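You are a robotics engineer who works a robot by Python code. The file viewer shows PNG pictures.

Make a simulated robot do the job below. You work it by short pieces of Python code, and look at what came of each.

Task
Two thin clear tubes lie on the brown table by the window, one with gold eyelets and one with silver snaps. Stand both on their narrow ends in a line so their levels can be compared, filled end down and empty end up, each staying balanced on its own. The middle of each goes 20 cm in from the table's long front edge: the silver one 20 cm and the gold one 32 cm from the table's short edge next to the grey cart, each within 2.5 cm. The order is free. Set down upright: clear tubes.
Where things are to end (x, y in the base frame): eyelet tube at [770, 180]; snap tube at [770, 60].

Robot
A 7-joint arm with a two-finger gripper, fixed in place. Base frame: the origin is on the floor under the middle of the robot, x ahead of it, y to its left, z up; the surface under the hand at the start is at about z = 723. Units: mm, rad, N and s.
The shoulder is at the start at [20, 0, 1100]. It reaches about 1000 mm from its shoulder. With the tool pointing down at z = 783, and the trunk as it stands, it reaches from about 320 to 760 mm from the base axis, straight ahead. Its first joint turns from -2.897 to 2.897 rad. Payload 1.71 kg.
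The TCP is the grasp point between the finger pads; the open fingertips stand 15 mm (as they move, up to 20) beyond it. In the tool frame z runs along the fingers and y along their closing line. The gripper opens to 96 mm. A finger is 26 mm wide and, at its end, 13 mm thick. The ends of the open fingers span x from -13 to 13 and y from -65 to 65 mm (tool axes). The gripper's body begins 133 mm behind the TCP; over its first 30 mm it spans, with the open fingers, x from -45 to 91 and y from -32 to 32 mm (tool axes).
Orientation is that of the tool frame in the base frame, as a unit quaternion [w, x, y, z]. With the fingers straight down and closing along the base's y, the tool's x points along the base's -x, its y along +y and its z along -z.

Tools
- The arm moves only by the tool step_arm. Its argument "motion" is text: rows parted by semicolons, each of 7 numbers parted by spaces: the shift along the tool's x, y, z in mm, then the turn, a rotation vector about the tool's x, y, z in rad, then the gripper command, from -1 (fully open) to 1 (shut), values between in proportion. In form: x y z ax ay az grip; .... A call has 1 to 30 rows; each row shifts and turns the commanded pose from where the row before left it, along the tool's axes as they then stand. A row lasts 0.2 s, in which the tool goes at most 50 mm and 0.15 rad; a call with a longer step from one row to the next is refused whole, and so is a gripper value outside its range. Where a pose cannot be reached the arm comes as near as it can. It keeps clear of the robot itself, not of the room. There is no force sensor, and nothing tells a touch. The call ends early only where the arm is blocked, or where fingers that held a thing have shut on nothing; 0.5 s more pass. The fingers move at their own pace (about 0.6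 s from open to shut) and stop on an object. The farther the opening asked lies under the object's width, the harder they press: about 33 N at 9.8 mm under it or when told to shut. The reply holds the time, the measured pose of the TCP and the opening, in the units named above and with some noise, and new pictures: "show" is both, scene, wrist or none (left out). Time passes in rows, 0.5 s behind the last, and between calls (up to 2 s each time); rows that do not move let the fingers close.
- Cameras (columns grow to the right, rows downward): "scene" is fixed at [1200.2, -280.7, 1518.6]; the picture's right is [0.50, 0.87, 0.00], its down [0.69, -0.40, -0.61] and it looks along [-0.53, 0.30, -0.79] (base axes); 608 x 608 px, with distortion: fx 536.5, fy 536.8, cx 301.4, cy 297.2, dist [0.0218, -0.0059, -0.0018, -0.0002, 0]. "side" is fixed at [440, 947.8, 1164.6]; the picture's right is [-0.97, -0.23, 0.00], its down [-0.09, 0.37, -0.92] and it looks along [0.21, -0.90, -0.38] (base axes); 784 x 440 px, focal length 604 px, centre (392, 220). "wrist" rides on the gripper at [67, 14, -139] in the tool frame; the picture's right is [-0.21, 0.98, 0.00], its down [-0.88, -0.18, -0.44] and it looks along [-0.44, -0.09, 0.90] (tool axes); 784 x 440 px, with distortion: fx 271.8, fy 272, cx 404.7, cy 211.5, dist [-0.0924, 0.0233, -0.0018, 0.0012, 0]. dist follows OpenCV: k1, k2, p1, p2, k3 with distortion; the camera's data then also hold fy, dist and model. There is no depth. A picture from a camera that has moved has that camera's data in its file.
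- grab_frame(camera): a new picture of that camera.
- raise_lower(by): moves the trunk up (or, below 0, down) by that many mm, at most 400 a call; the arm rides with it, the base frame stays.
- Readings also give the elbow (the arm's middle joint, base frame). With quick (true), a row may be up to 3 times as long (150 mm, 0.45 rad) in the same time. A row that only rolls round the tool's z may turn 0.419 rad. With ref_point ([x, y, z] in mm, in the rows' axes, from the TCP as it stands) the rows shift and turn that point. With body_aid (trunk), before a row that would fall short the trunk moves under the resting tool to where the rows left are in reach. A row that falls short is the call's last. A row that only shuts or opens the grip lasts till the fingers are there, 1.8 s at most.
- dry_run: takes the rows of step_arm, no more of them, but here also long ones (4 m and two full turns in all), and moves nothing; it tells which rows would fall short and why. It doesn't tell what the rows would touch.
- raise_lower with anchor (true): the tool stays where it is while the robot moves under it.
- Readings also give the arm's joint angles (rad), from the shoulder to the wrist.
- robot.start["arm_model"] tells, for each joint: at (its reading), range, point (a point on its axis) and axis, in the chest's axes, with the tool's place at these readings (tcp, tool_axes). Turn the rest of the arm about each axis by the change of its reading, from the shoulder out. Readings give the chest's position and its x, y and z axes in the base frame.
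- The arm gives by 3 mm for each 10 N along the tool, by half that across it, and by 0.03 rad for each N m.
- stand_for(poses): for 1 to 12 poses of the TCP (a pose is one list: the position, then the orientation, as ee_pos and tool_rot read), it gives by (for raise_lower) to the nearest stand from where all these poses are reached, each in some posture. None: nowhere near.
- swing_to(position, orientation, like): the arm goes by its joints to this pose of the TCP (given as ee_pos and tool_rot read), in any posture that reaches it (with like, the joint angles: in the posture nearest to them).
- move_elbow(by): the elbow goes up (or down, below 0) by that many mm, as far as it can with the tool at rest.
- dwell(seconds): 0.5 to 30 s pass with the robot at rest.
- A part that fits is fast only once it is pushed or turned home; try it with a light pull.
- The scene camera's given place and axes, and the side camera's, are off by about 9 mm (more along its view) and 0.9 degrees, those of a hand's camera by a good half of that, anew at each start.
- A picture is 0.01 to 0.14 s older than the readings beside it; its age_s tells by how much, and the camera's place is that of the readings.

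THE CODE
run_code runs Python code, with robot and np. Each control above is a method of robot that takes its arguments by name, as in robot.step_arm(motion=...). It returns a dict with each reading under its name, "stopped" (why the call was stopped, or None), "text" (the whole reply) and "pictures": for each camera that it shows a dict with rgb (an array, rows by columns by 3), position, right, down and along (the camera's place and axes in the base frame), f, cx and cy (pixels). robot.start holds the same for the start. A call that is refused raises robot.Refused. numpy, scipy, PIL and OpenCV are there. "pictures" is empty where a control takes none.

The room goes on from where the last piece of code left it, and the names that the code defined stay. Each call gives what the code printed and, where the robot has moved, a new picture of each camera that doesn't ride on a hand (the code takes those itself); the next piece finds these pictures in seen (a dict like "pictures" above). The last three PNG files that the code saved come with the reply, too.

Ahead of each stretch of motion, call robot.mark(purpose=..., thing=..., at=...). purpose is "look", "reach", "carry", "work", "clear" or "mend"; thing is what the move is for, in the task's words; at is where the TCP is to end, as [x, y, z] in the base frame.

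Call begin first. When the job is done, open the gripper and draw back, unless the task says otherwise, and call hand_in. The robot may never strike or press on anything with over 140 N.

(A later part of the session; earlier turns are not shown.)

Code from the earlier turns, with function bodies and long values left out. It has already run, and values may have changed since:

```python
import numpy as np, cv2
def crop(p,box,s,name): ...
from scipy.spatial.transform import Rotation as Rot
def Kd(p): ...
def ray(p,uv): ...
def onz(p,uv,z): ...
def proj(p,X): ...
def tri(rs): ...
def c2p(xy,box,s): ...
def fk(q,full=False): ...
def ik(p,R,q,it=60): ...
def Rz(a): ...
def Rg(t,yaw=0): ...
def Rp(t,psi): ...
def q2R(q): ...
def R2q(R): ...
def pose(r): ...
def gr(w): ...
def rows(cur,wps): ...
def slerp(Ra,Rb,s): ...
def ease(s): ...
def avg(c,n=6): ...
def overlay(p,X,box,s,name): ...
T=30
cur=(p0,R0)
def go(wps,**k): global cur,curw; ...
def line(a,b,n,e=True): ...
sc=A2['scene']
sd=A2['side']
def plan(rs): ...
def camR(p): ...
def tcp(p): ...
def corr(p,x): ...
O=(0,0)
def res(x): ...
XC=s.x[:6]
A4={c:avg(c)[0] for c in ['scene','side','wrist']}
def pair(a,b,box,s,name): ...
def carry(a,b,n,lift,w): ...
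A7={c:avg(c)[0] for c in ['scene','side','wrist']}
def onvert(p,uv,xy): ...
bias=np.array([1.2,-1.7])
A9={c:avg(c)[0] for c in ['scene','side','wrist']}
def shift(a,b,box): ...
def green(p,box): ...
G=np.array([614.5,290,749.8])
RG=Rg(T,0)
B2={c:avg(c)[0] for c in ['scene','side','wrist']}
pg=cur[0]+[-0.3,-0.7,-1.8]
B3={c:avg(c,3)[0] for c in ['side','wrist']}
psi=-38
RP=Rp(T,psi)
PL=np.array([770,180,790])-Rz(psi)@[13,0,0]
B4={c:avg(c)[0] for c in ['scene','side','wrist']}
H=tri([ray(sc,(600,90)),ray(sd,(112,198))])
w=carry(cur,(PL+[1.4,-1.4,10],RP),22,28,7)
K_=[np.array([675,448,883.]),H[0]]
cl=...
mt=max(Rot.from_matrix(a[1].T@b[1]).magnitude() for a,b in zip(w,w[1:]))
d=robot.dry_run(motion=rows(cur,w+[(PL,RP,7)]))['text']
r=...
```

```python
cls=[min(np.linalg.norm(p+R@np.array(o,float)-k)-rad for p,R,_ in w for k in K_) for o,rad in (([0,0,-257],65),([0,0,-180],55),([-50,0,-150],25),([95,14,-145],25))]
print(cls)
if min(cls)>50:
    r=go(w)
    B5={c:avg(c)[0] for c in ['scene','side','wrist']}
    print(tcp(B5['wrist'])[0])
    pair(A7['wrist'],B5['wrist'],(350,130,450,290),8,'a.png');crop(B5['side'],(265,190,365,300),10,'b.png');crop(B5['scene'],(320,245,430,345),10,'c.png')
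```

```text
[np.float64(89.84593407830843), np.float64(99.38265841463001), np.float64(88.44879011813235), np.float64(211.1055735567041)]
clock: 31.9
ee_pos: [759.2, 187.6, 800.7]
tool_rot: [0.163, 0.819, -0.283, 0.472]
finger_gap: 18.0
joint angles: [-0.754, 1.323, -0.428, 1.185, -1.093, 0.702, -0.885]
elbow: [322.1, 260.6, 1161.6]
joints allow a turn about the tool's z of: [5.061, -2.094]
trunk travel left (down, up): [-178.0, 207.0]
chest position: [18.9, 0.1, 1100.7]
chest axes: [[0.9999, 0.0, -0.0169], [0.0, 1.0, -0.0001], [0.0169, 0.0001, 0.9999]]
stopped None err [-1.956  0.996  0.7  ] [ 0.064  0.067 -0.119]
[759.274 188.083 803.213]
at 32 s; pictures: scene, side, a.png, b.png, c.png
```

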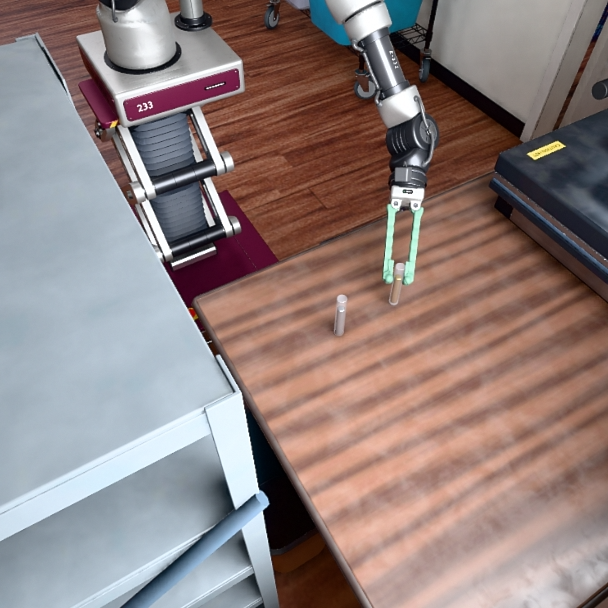

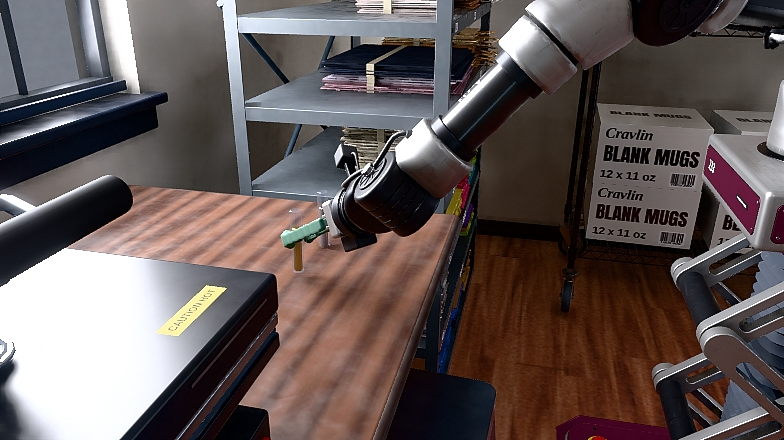

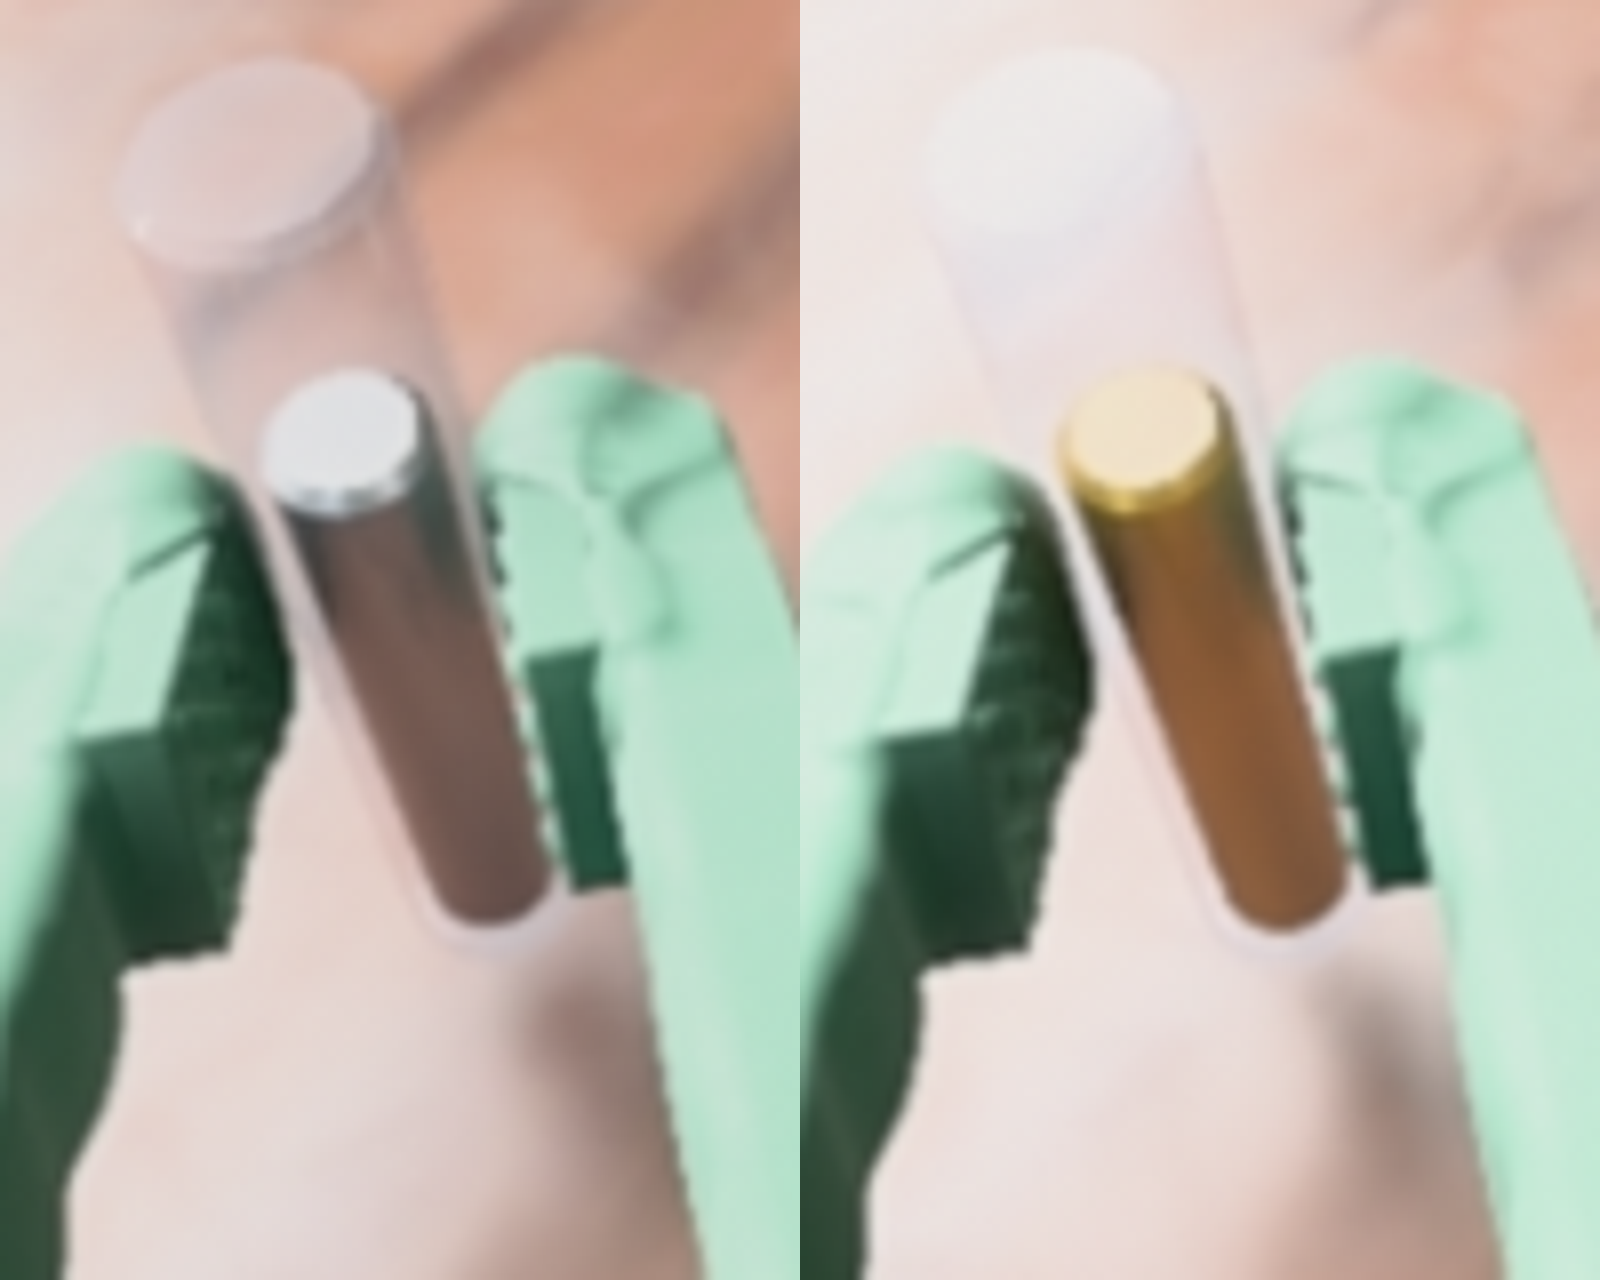

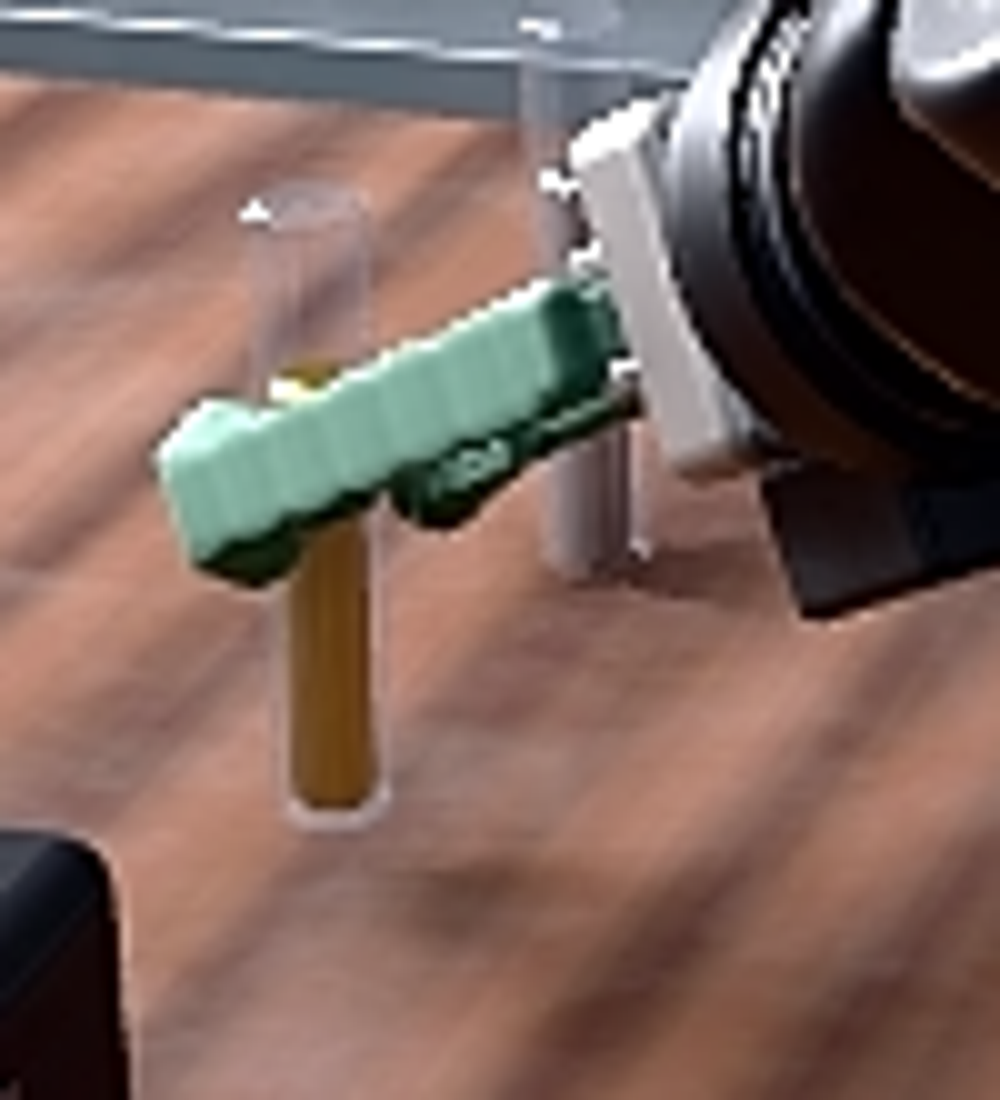

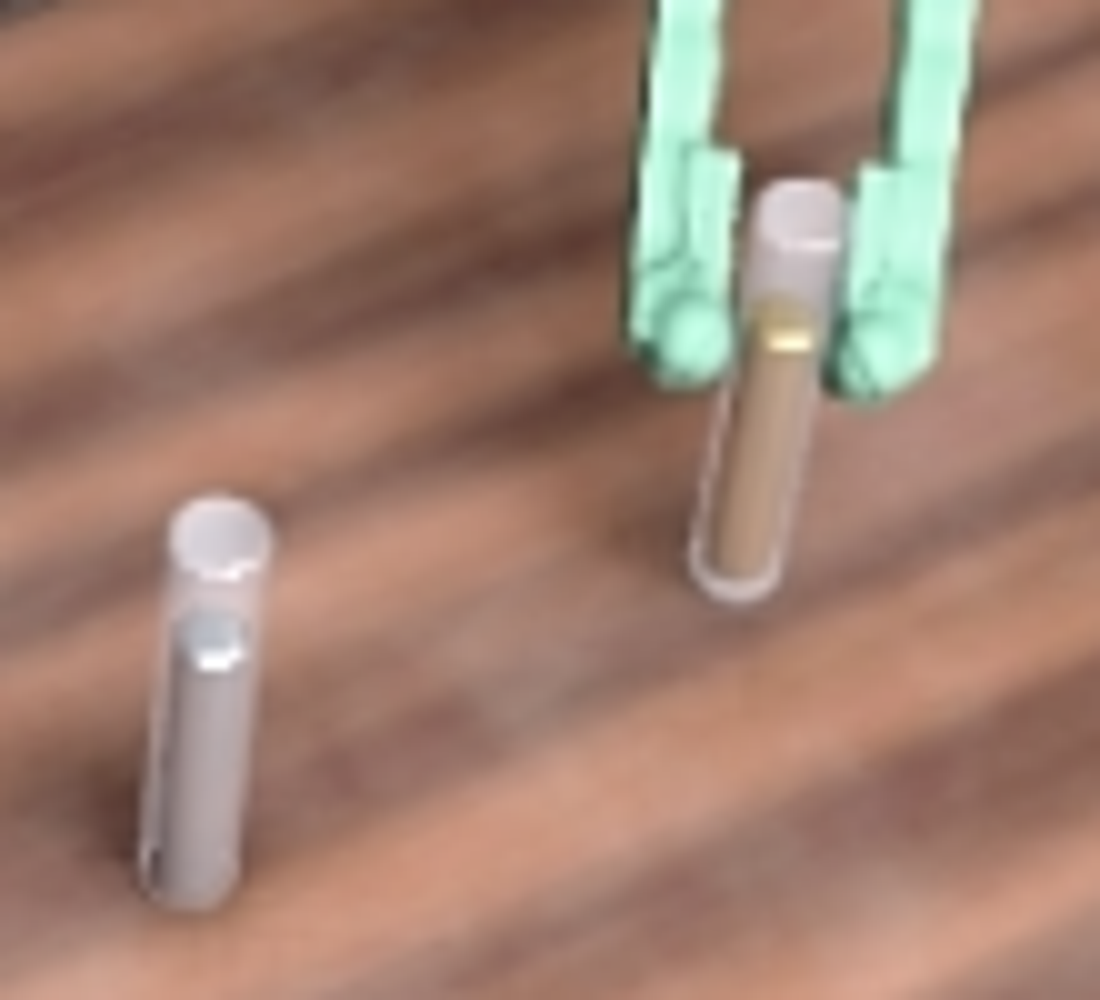

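```python
p=cur[0].copy();p[2]=788.0;p[0]+=0.5
r=go(line((*cur,7),(p,RP,7),5))
B6={c:avg(c)[0] for c in ['scene','side','wrist']}
t6=tcp(B6['wrist'])[0];print(t6)
print('seen px',green(B6['side'],(270,200,335,270))-green(B5['side'],(270,200,335,270)),'free px',proj(sd,t6)-proj(sd,t6+[0,0,12]))
pair(A9['wrist'],B6['wrist'],(350,130,450,290),8,'a.png');crop(B6['side'],(265,190,365,300),10,'b.png');crop(B6['scene'],(320,245,430,345),10,'c.png')
```

```text
clock: 33.2
ee_pos: [761.1, 188.2, 789.8]
tool_rot: [0.163, 0.82, -0.283, 0.471]
finger_gap: 18.0
joint angles: [-0.75, 1.351, -0.424, 1.161, -1.089, 0.705, -0.88]
elbow: [322.6, 261.5, 1153.8]
joints allow a turn about the tool's z of: [5.061, -2.094]
trunk travel left (down, up): [-178.0, 207.0]
chest position: [18.7, 0.1, 1100.7]
chest axes: [[0.9999, 0.0, -0.0167], [0.0, 1.0, -0.0001], [0.0167, 0.0001, 0.9999]]
stopped None err [-0.556  1.596  1.8  ] [ 0.115  0.215 -0.106]
[760.452 190.025 789.68 ]
seen px [-0.713  7.908] free px [[0.476 7.418]]
at 33 s; pictures: scene, side, a.png, b.png, c.png
```

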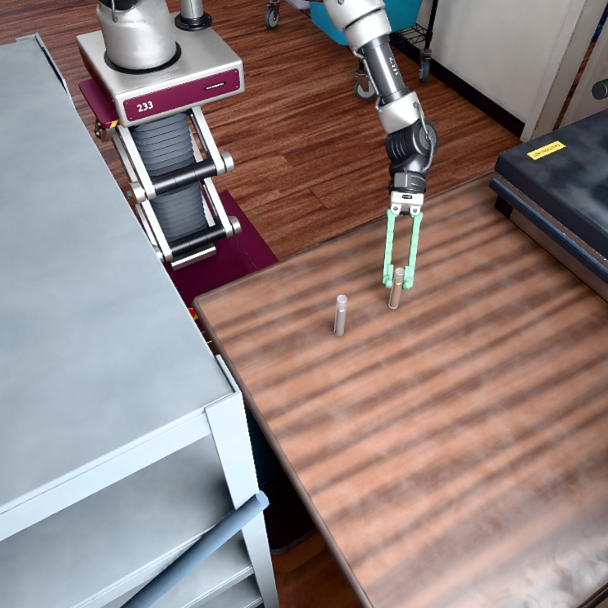

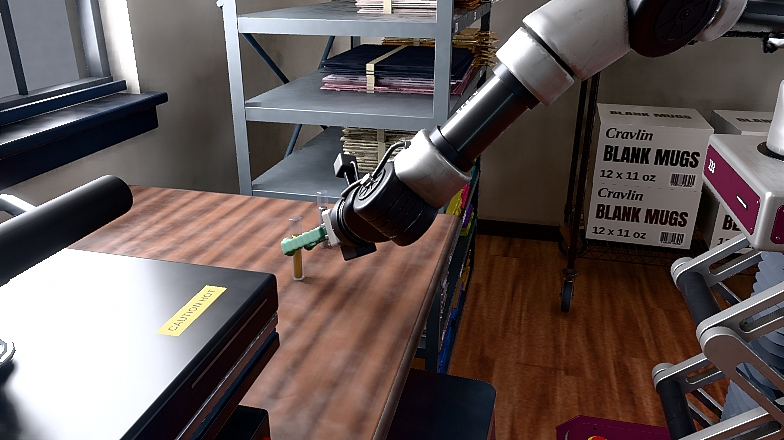

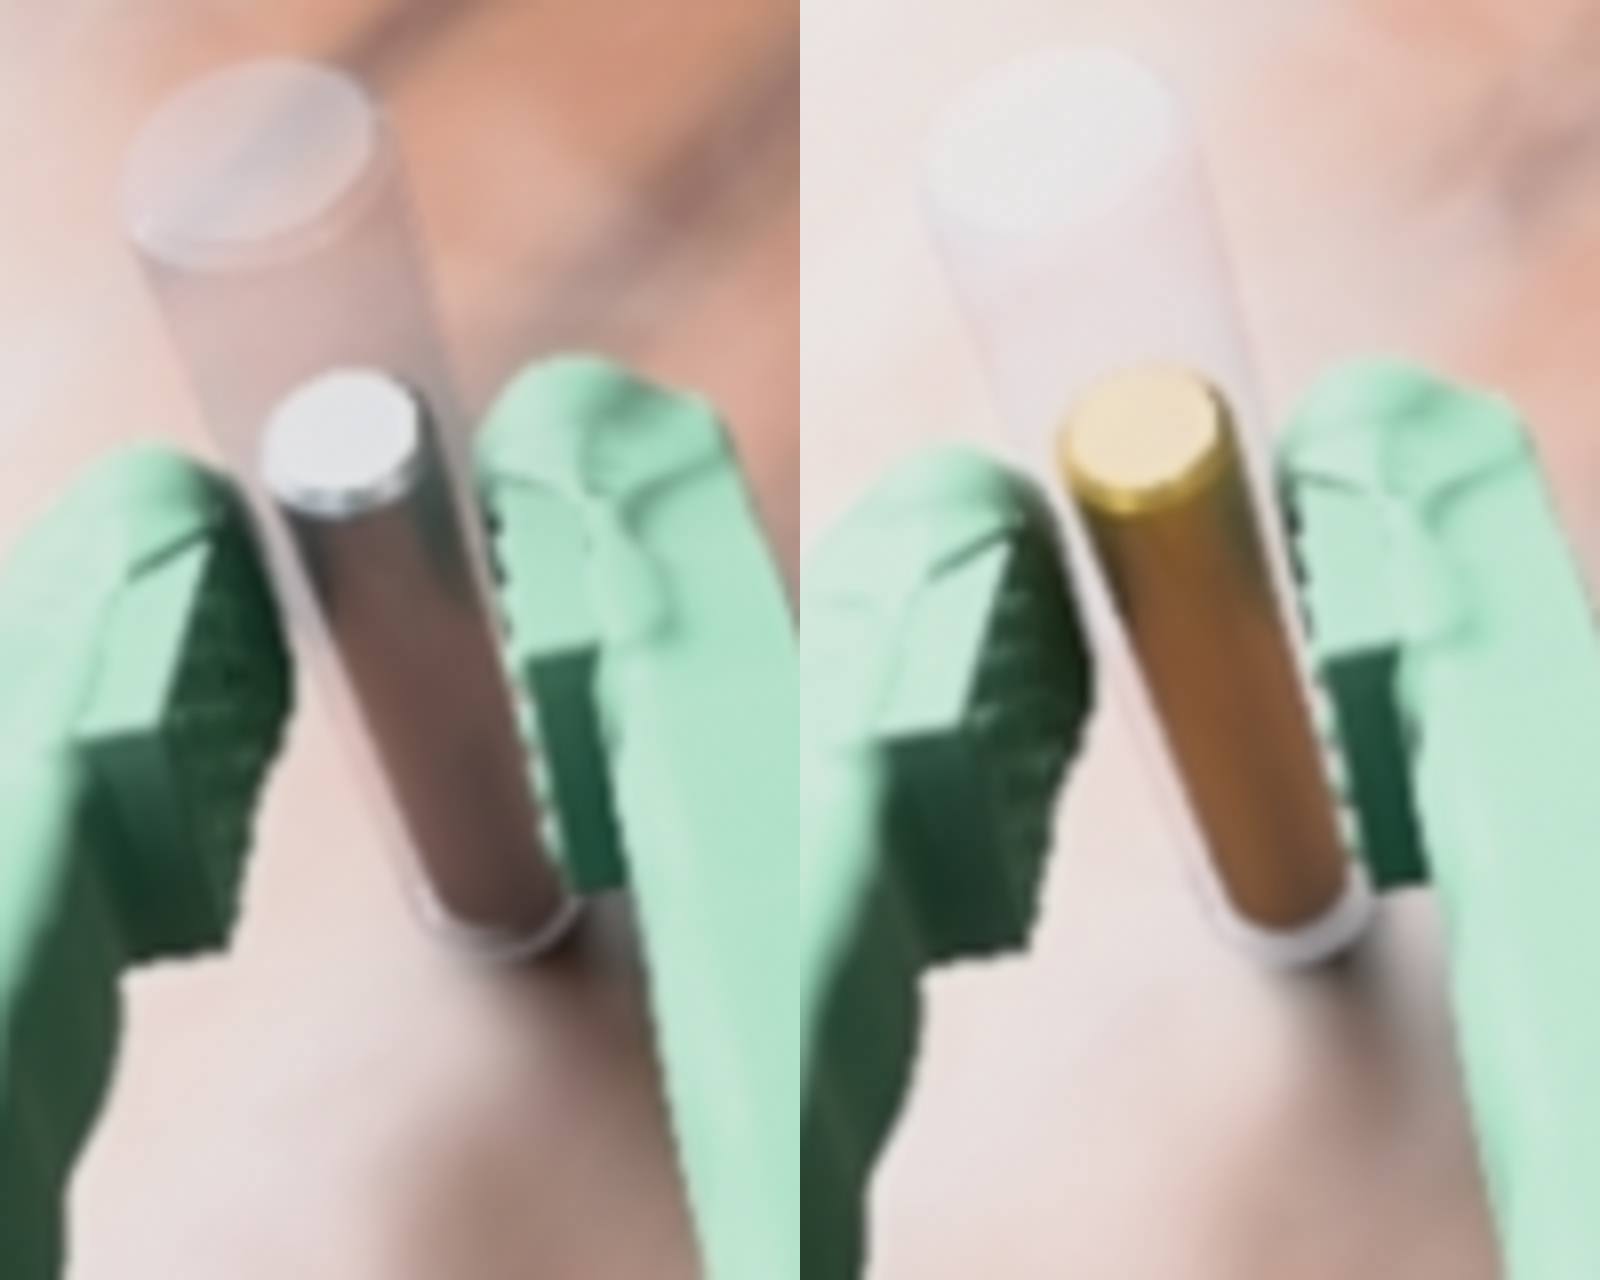

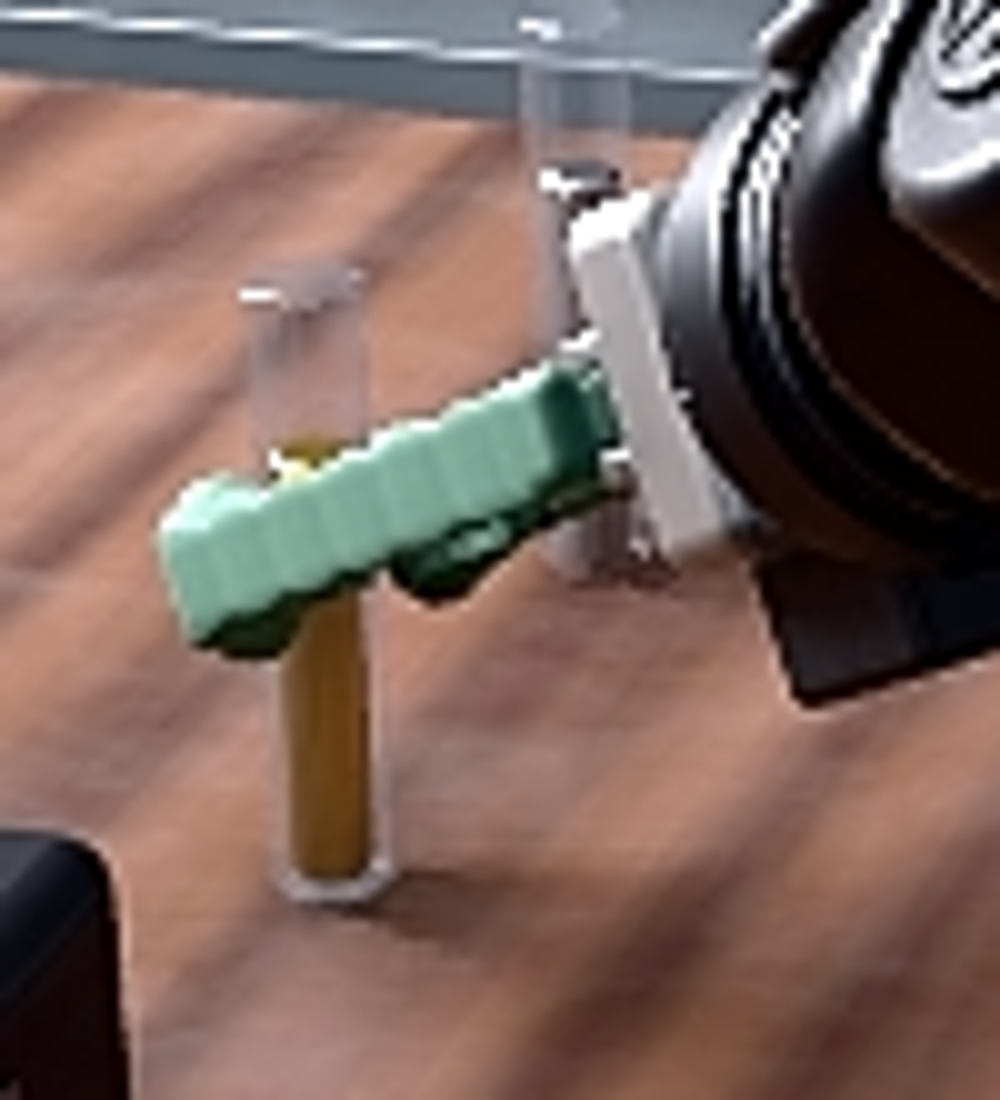

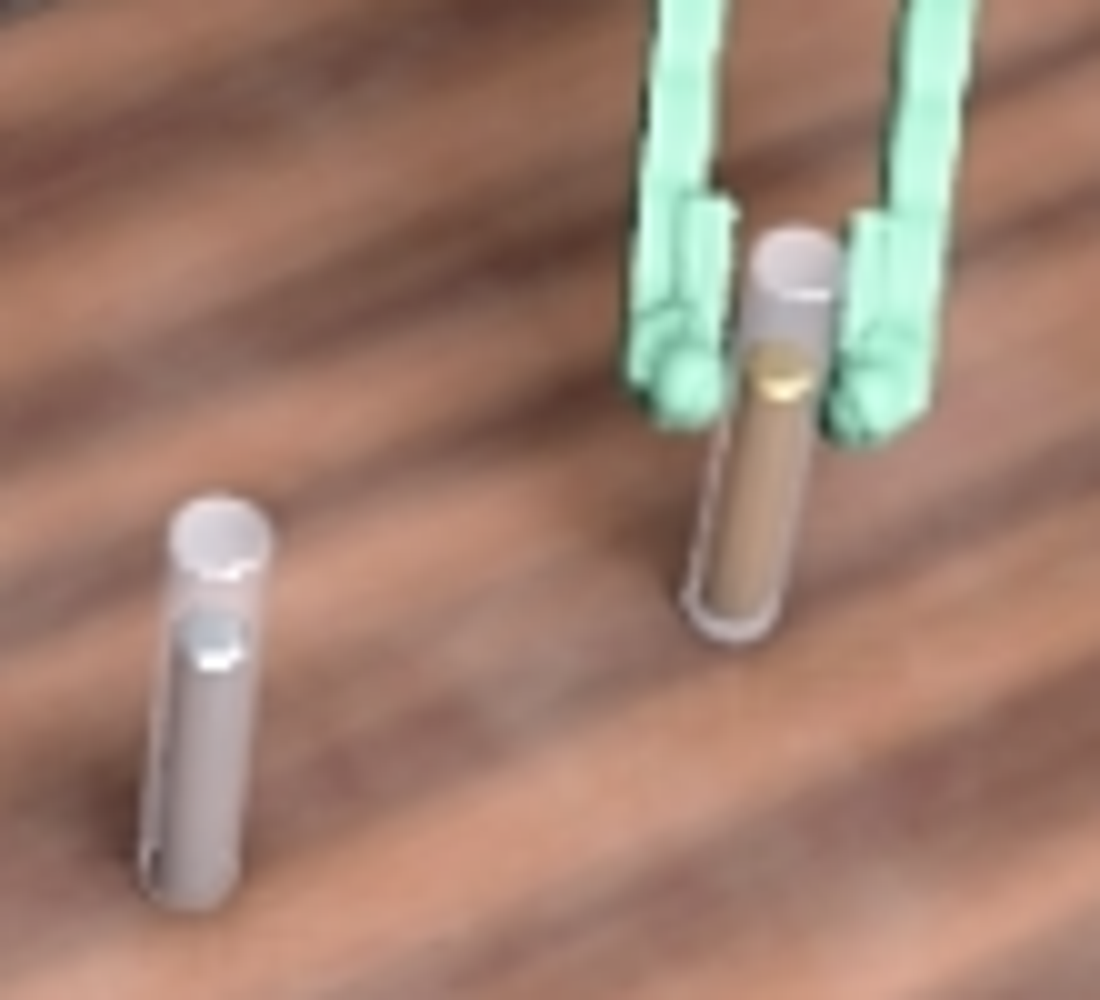

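```python
r=go(line((*cur,7),(cur[0]+[0,0,-3],RP,7),2))
B7={c:avg(c)[0] for c in ['scene','side','wrist']}
t6=tcp(B7['wrist'])[0];print(t6)
print('seen px',green(B7['side'],(270,200,335,270))-green(B6['side'],(270,200,335,270)),'free px',proj(sd,t6)-proj(sd,t6+[0,0,3]))
pair(B6['wrist'],B7['wrist'],(350,130,450,290),8,'a.png');pair(B6['side'],B7['side'],(270,205,335,295),12,'b.png')
```

```text
clock: 33.9
ee_pos: [761.0, 188.5, 789.6]
tool_rot: [0.163, 0.818, -0.283, 0.473]
finger_gap: 18.0
joint angles: [-0.752, 1.354, -0.426, 1.157, -1.091, 0.707, -0.876]
elbow: [322.8, 264.7, 1150.9]
joints allow a turn about the tool's z of: [5.061, -2.094]
trunk travel left (down, up): [-178.0, 207.0]
chest position: [18.3, -0.0, 1100.8]
chest axes: [[0.9999, 0.0, -0.0162], [0.0, 1.0, 0.0], [0.0162, 0.0, 0.9999]]
stopped None err [-0.656  1.896  4.6  ] [ 0.013 -0.081 -0.133]
[759.802 188.205 790.458]
seen px [-0.27   0.778] free px [[0.117 1.846]]
at 34 s; pictures: scene, side, a.png, b.png
```

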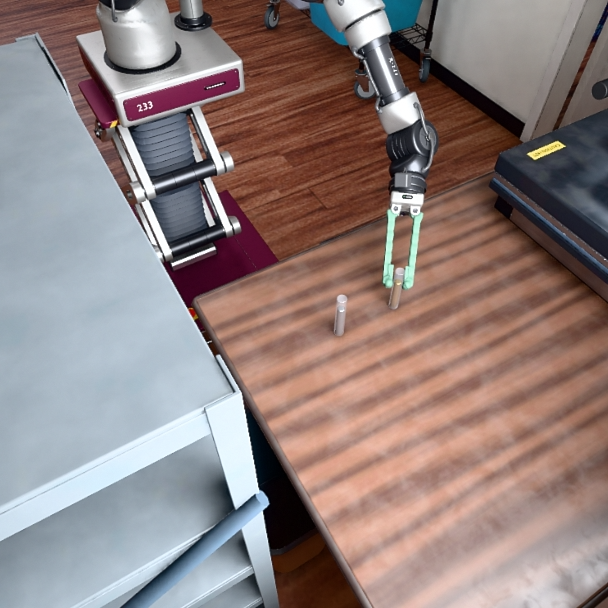

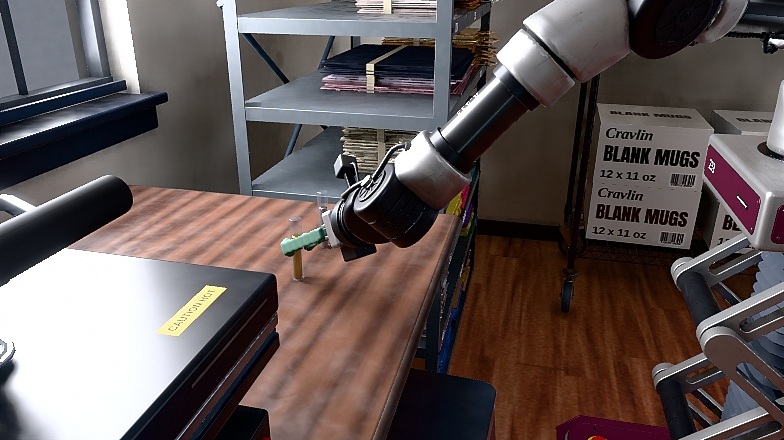

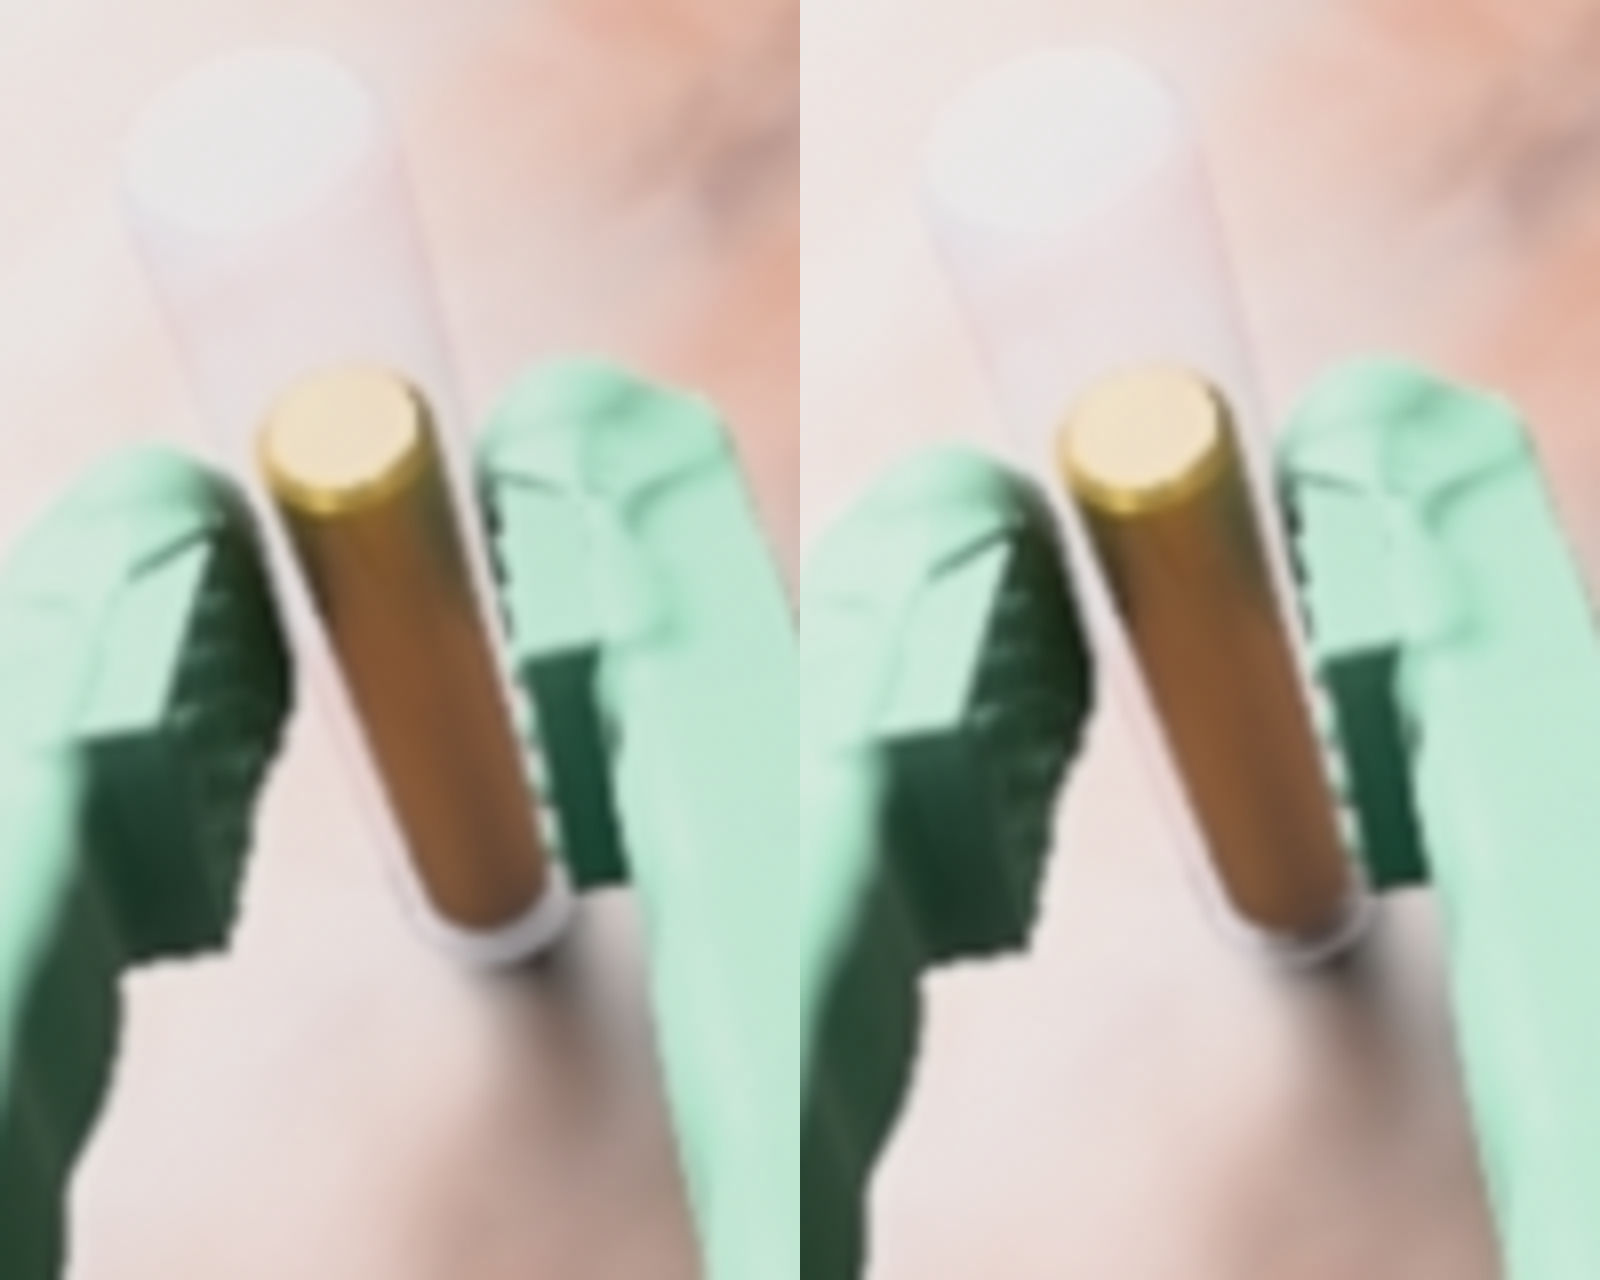

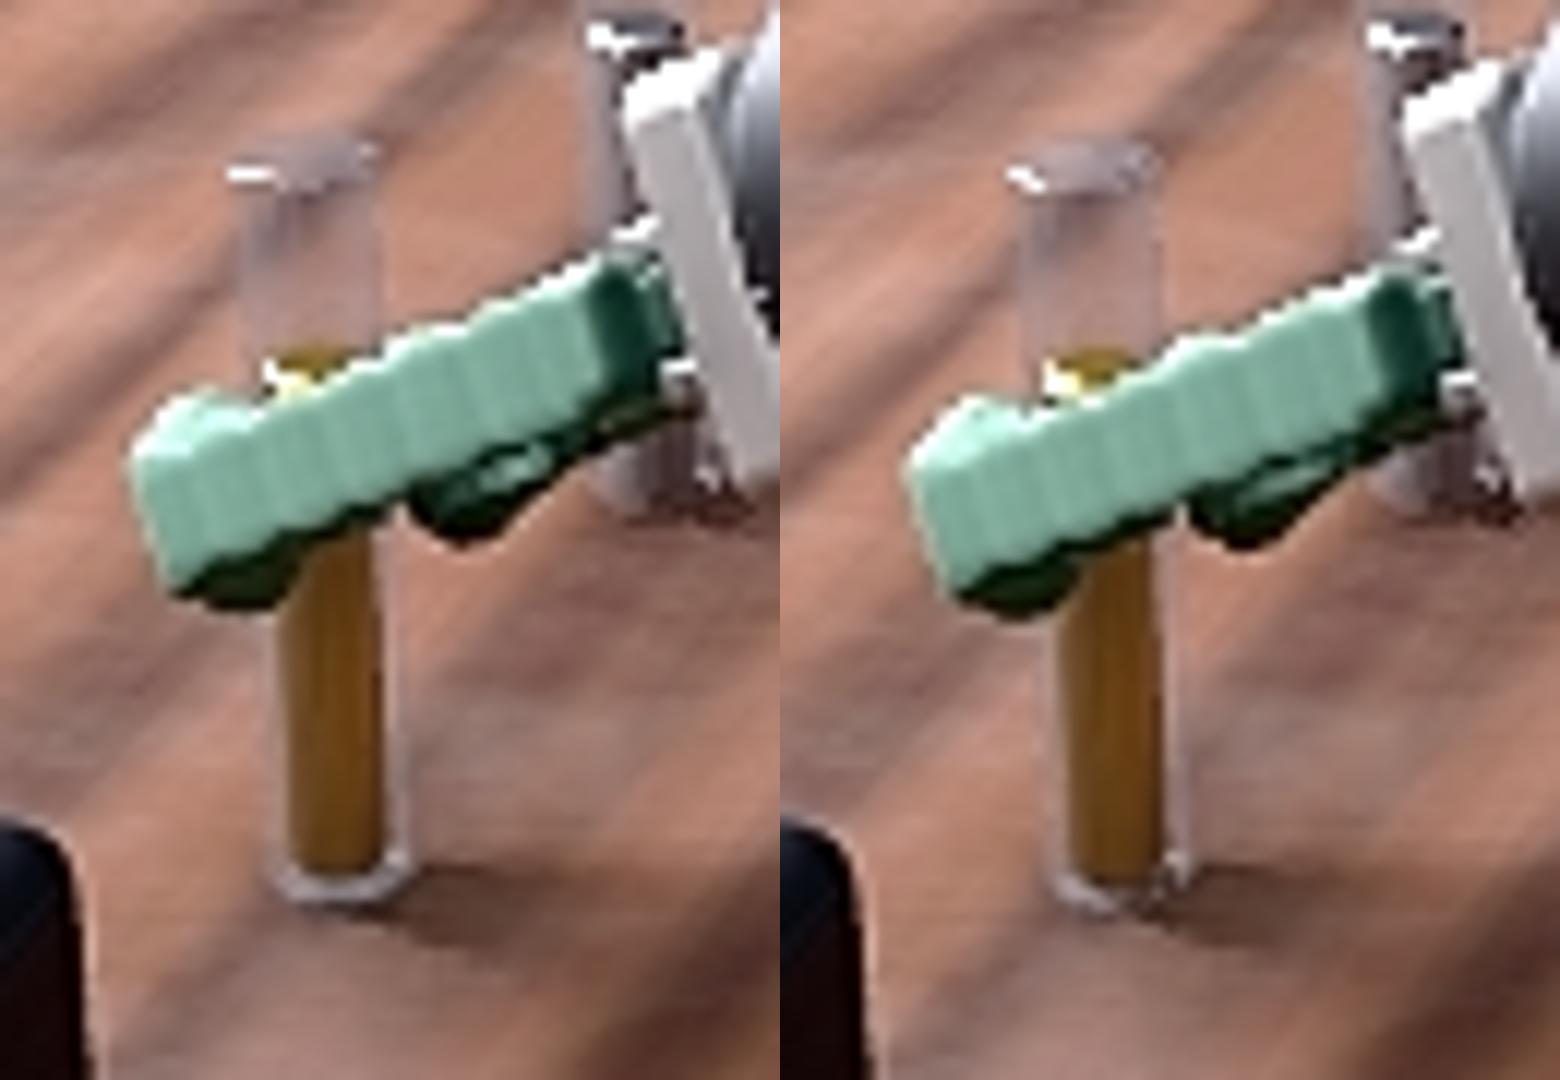

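```python
p=cur[0]+[0,0,1.4];z=RP[:,2]
end=p-70*z+[-55,0,70]
w=[(p-[0,0,.2],RP,13),(p,RP,17.7),(p,RP,22),(p,RP,32),(p-3*z,RP,48),(p-14*z,RP,60),(p-36*z,RP,72),(p-58*z+[-8,0,10],RP,86),(p-68*z+[-30,0,38],RP,96),(p-70*z+[-48,0,61],RP,96),(end,RP,96)]
d=robot.dry_run(motion=rows(cur,w))['text'];print(d)
if d.startswith('every row'):
    robot.mark(purpose='clear',thing='eyelet tube',at=end.tolist())
    r=go(w)
    B8={c:avg(c)[0] for c in ['scene','side','wrist']}
    crop(B8['wrist'],(0,0,784,440),2,'a.png');crop(B8['side'],(265,180,365,290),10,'b.png');crop(B8['scene'],(320,245,430,345),10,'c.png')
```

```text
every row is in reach
clock: 37.4
ee_pos: [658.5, 224.2, 891.9]
tool_rot: [0.16, 0.82, -0.282, 0.472]
finger_gap: 96.2
joint angles: [-0.977, 1.042, -0.464, 1.58, -1.126, 0.726, -0.768]
elbow: [236.5, 291.9, 1272.5]
joints allow a turn about the tool's z of: [5.411, -2.269]
trunk travel left (down, up): [-178.0, 207.0]
chest position: [18.8, -0.0, 1100.7]
chest axes: [[0.9999, 0.0, -0.0167], [0.0, 1.0, -0.0001], [0.0167, 0.0001, 0.9999]]
stopped None err [-0.385  0.274  0.5  ] [0.31  0.043 0.169]
at 37 s; pictures: scene, side, a.png, b.png, c.png
```

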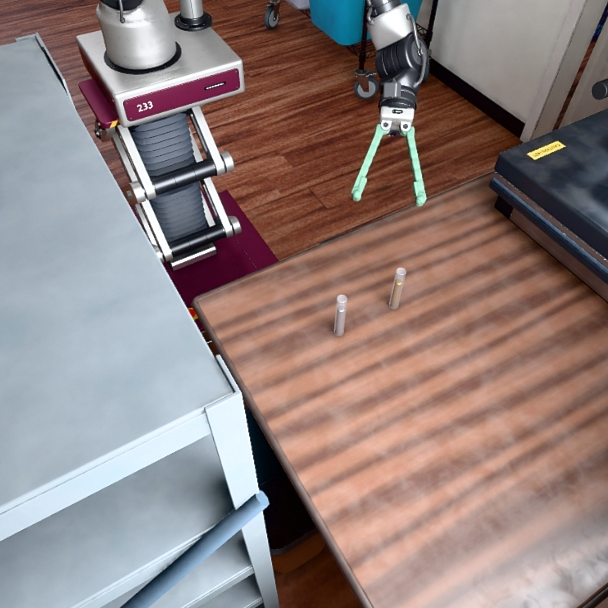

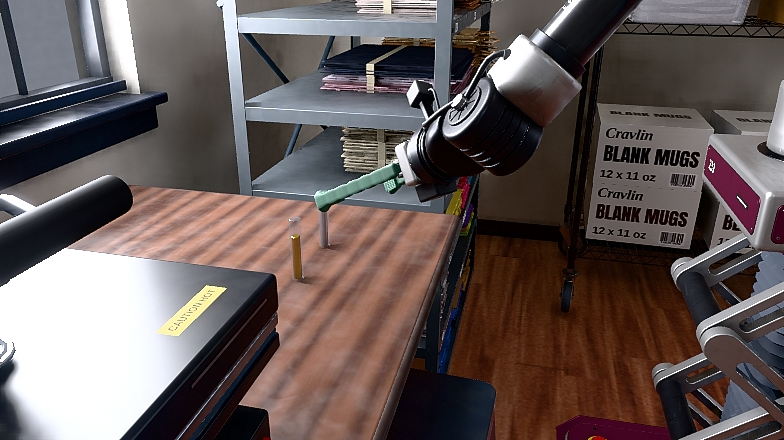

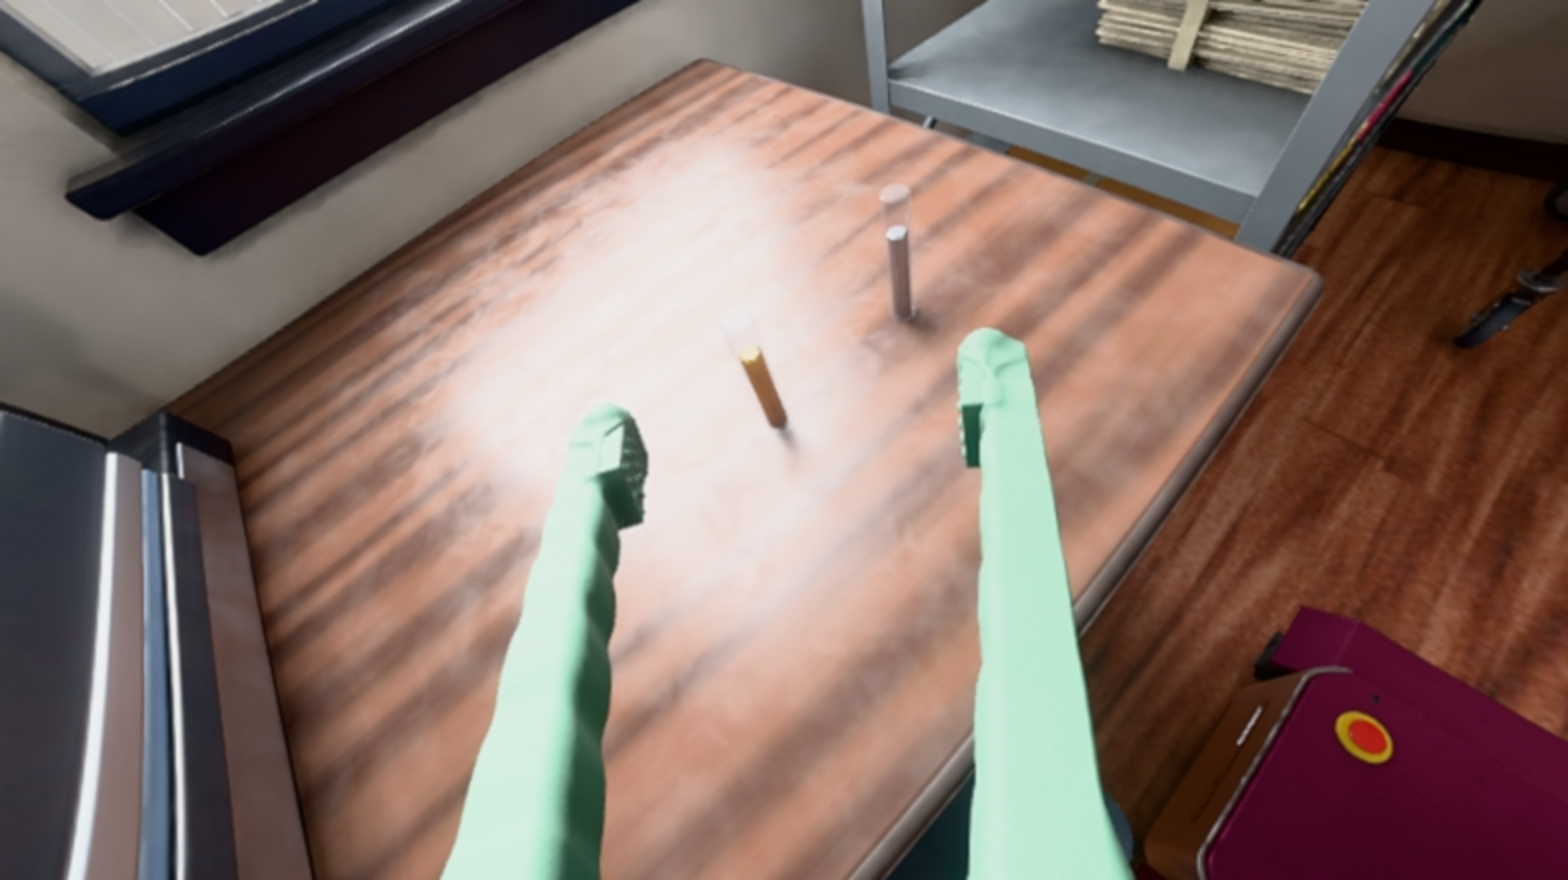

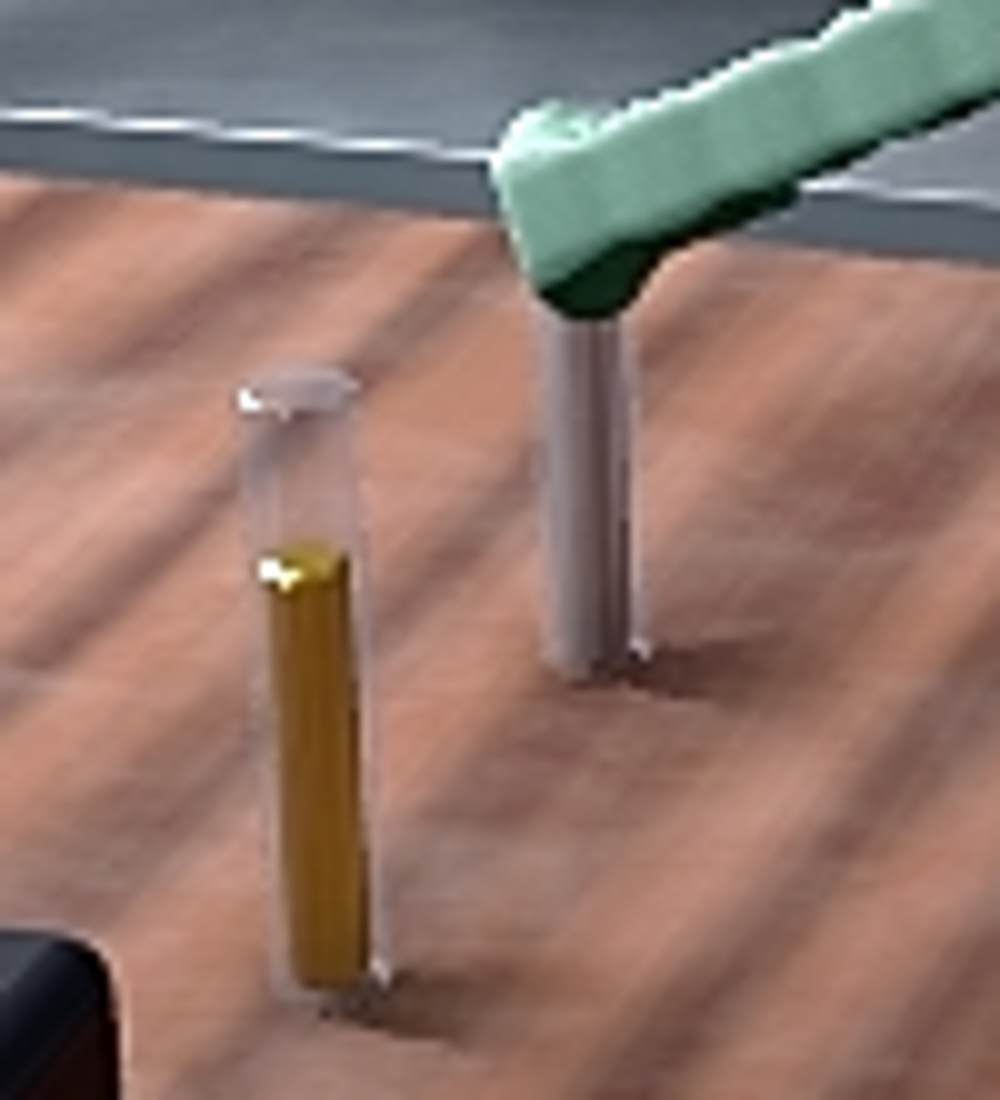

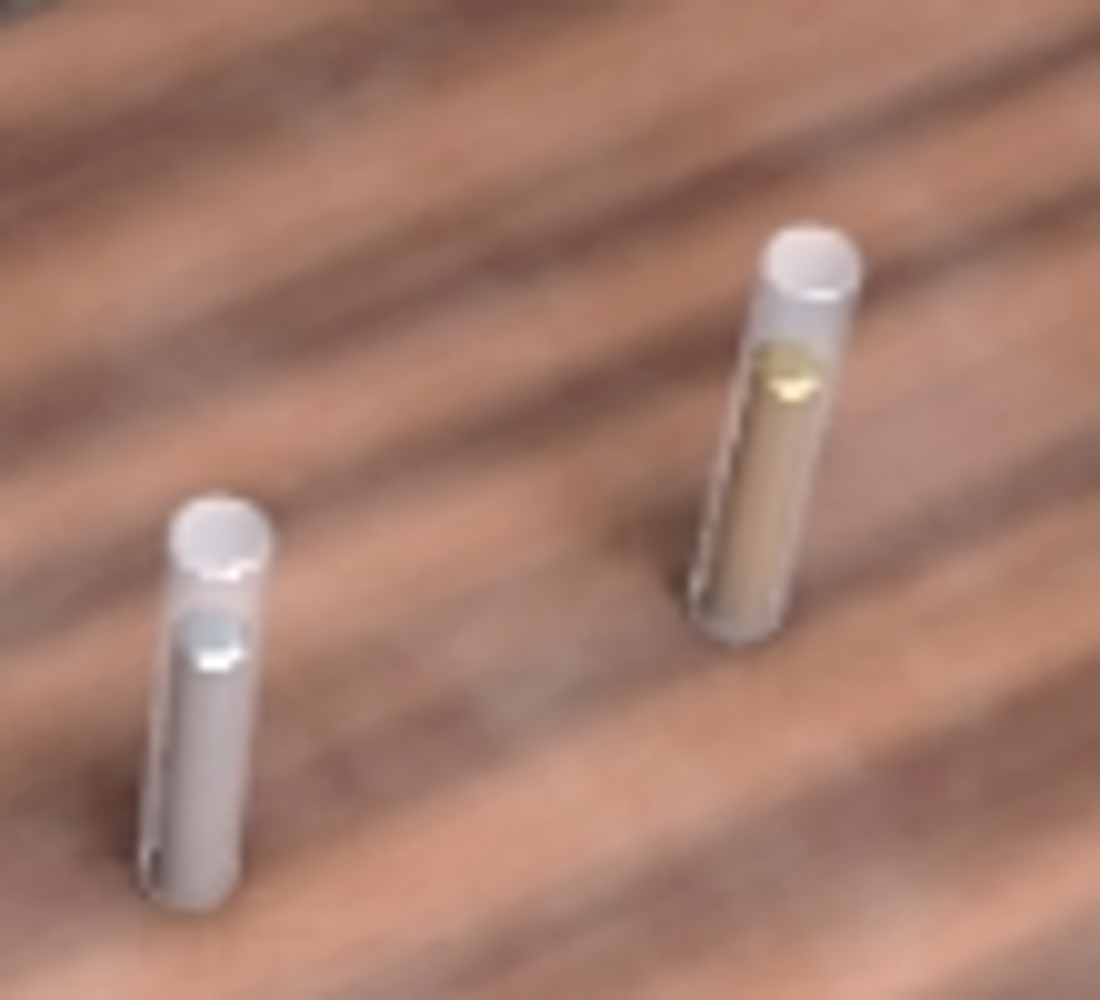

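```python
c8=corr(B8['wrist'],XC)
for n,a,b in (('silver',(904,313),(594,655)),('gold',(779,423),(332,980))):
    print(n,onz(c8,c2p(a,O,2),727),onz(B8['side'],np.array(c2p(b,(265,180),10))-bias,727))
print('short edge',onz(c8,c2p((1100,188),O,2),725),'front edge',onz(c8,c2p((1085,633),O,2),720),onz(c8,c2p((972,770),O,2),720))
```

```text
silver [767.808  56.751 727.   ] [773.564  57.787 727.   ]
gold [769.533 181.493 727.   ] [773.142 179.528 727.   ]
short edge [ 731.289 -150.6    725.   ] front edge [554.124 162.877 720.   ] [556.192 251.505 720.   ]
at 37 s; pictures: none, as the robot has not moved
```

Request:
hand_in()

```text
Handed in.
```

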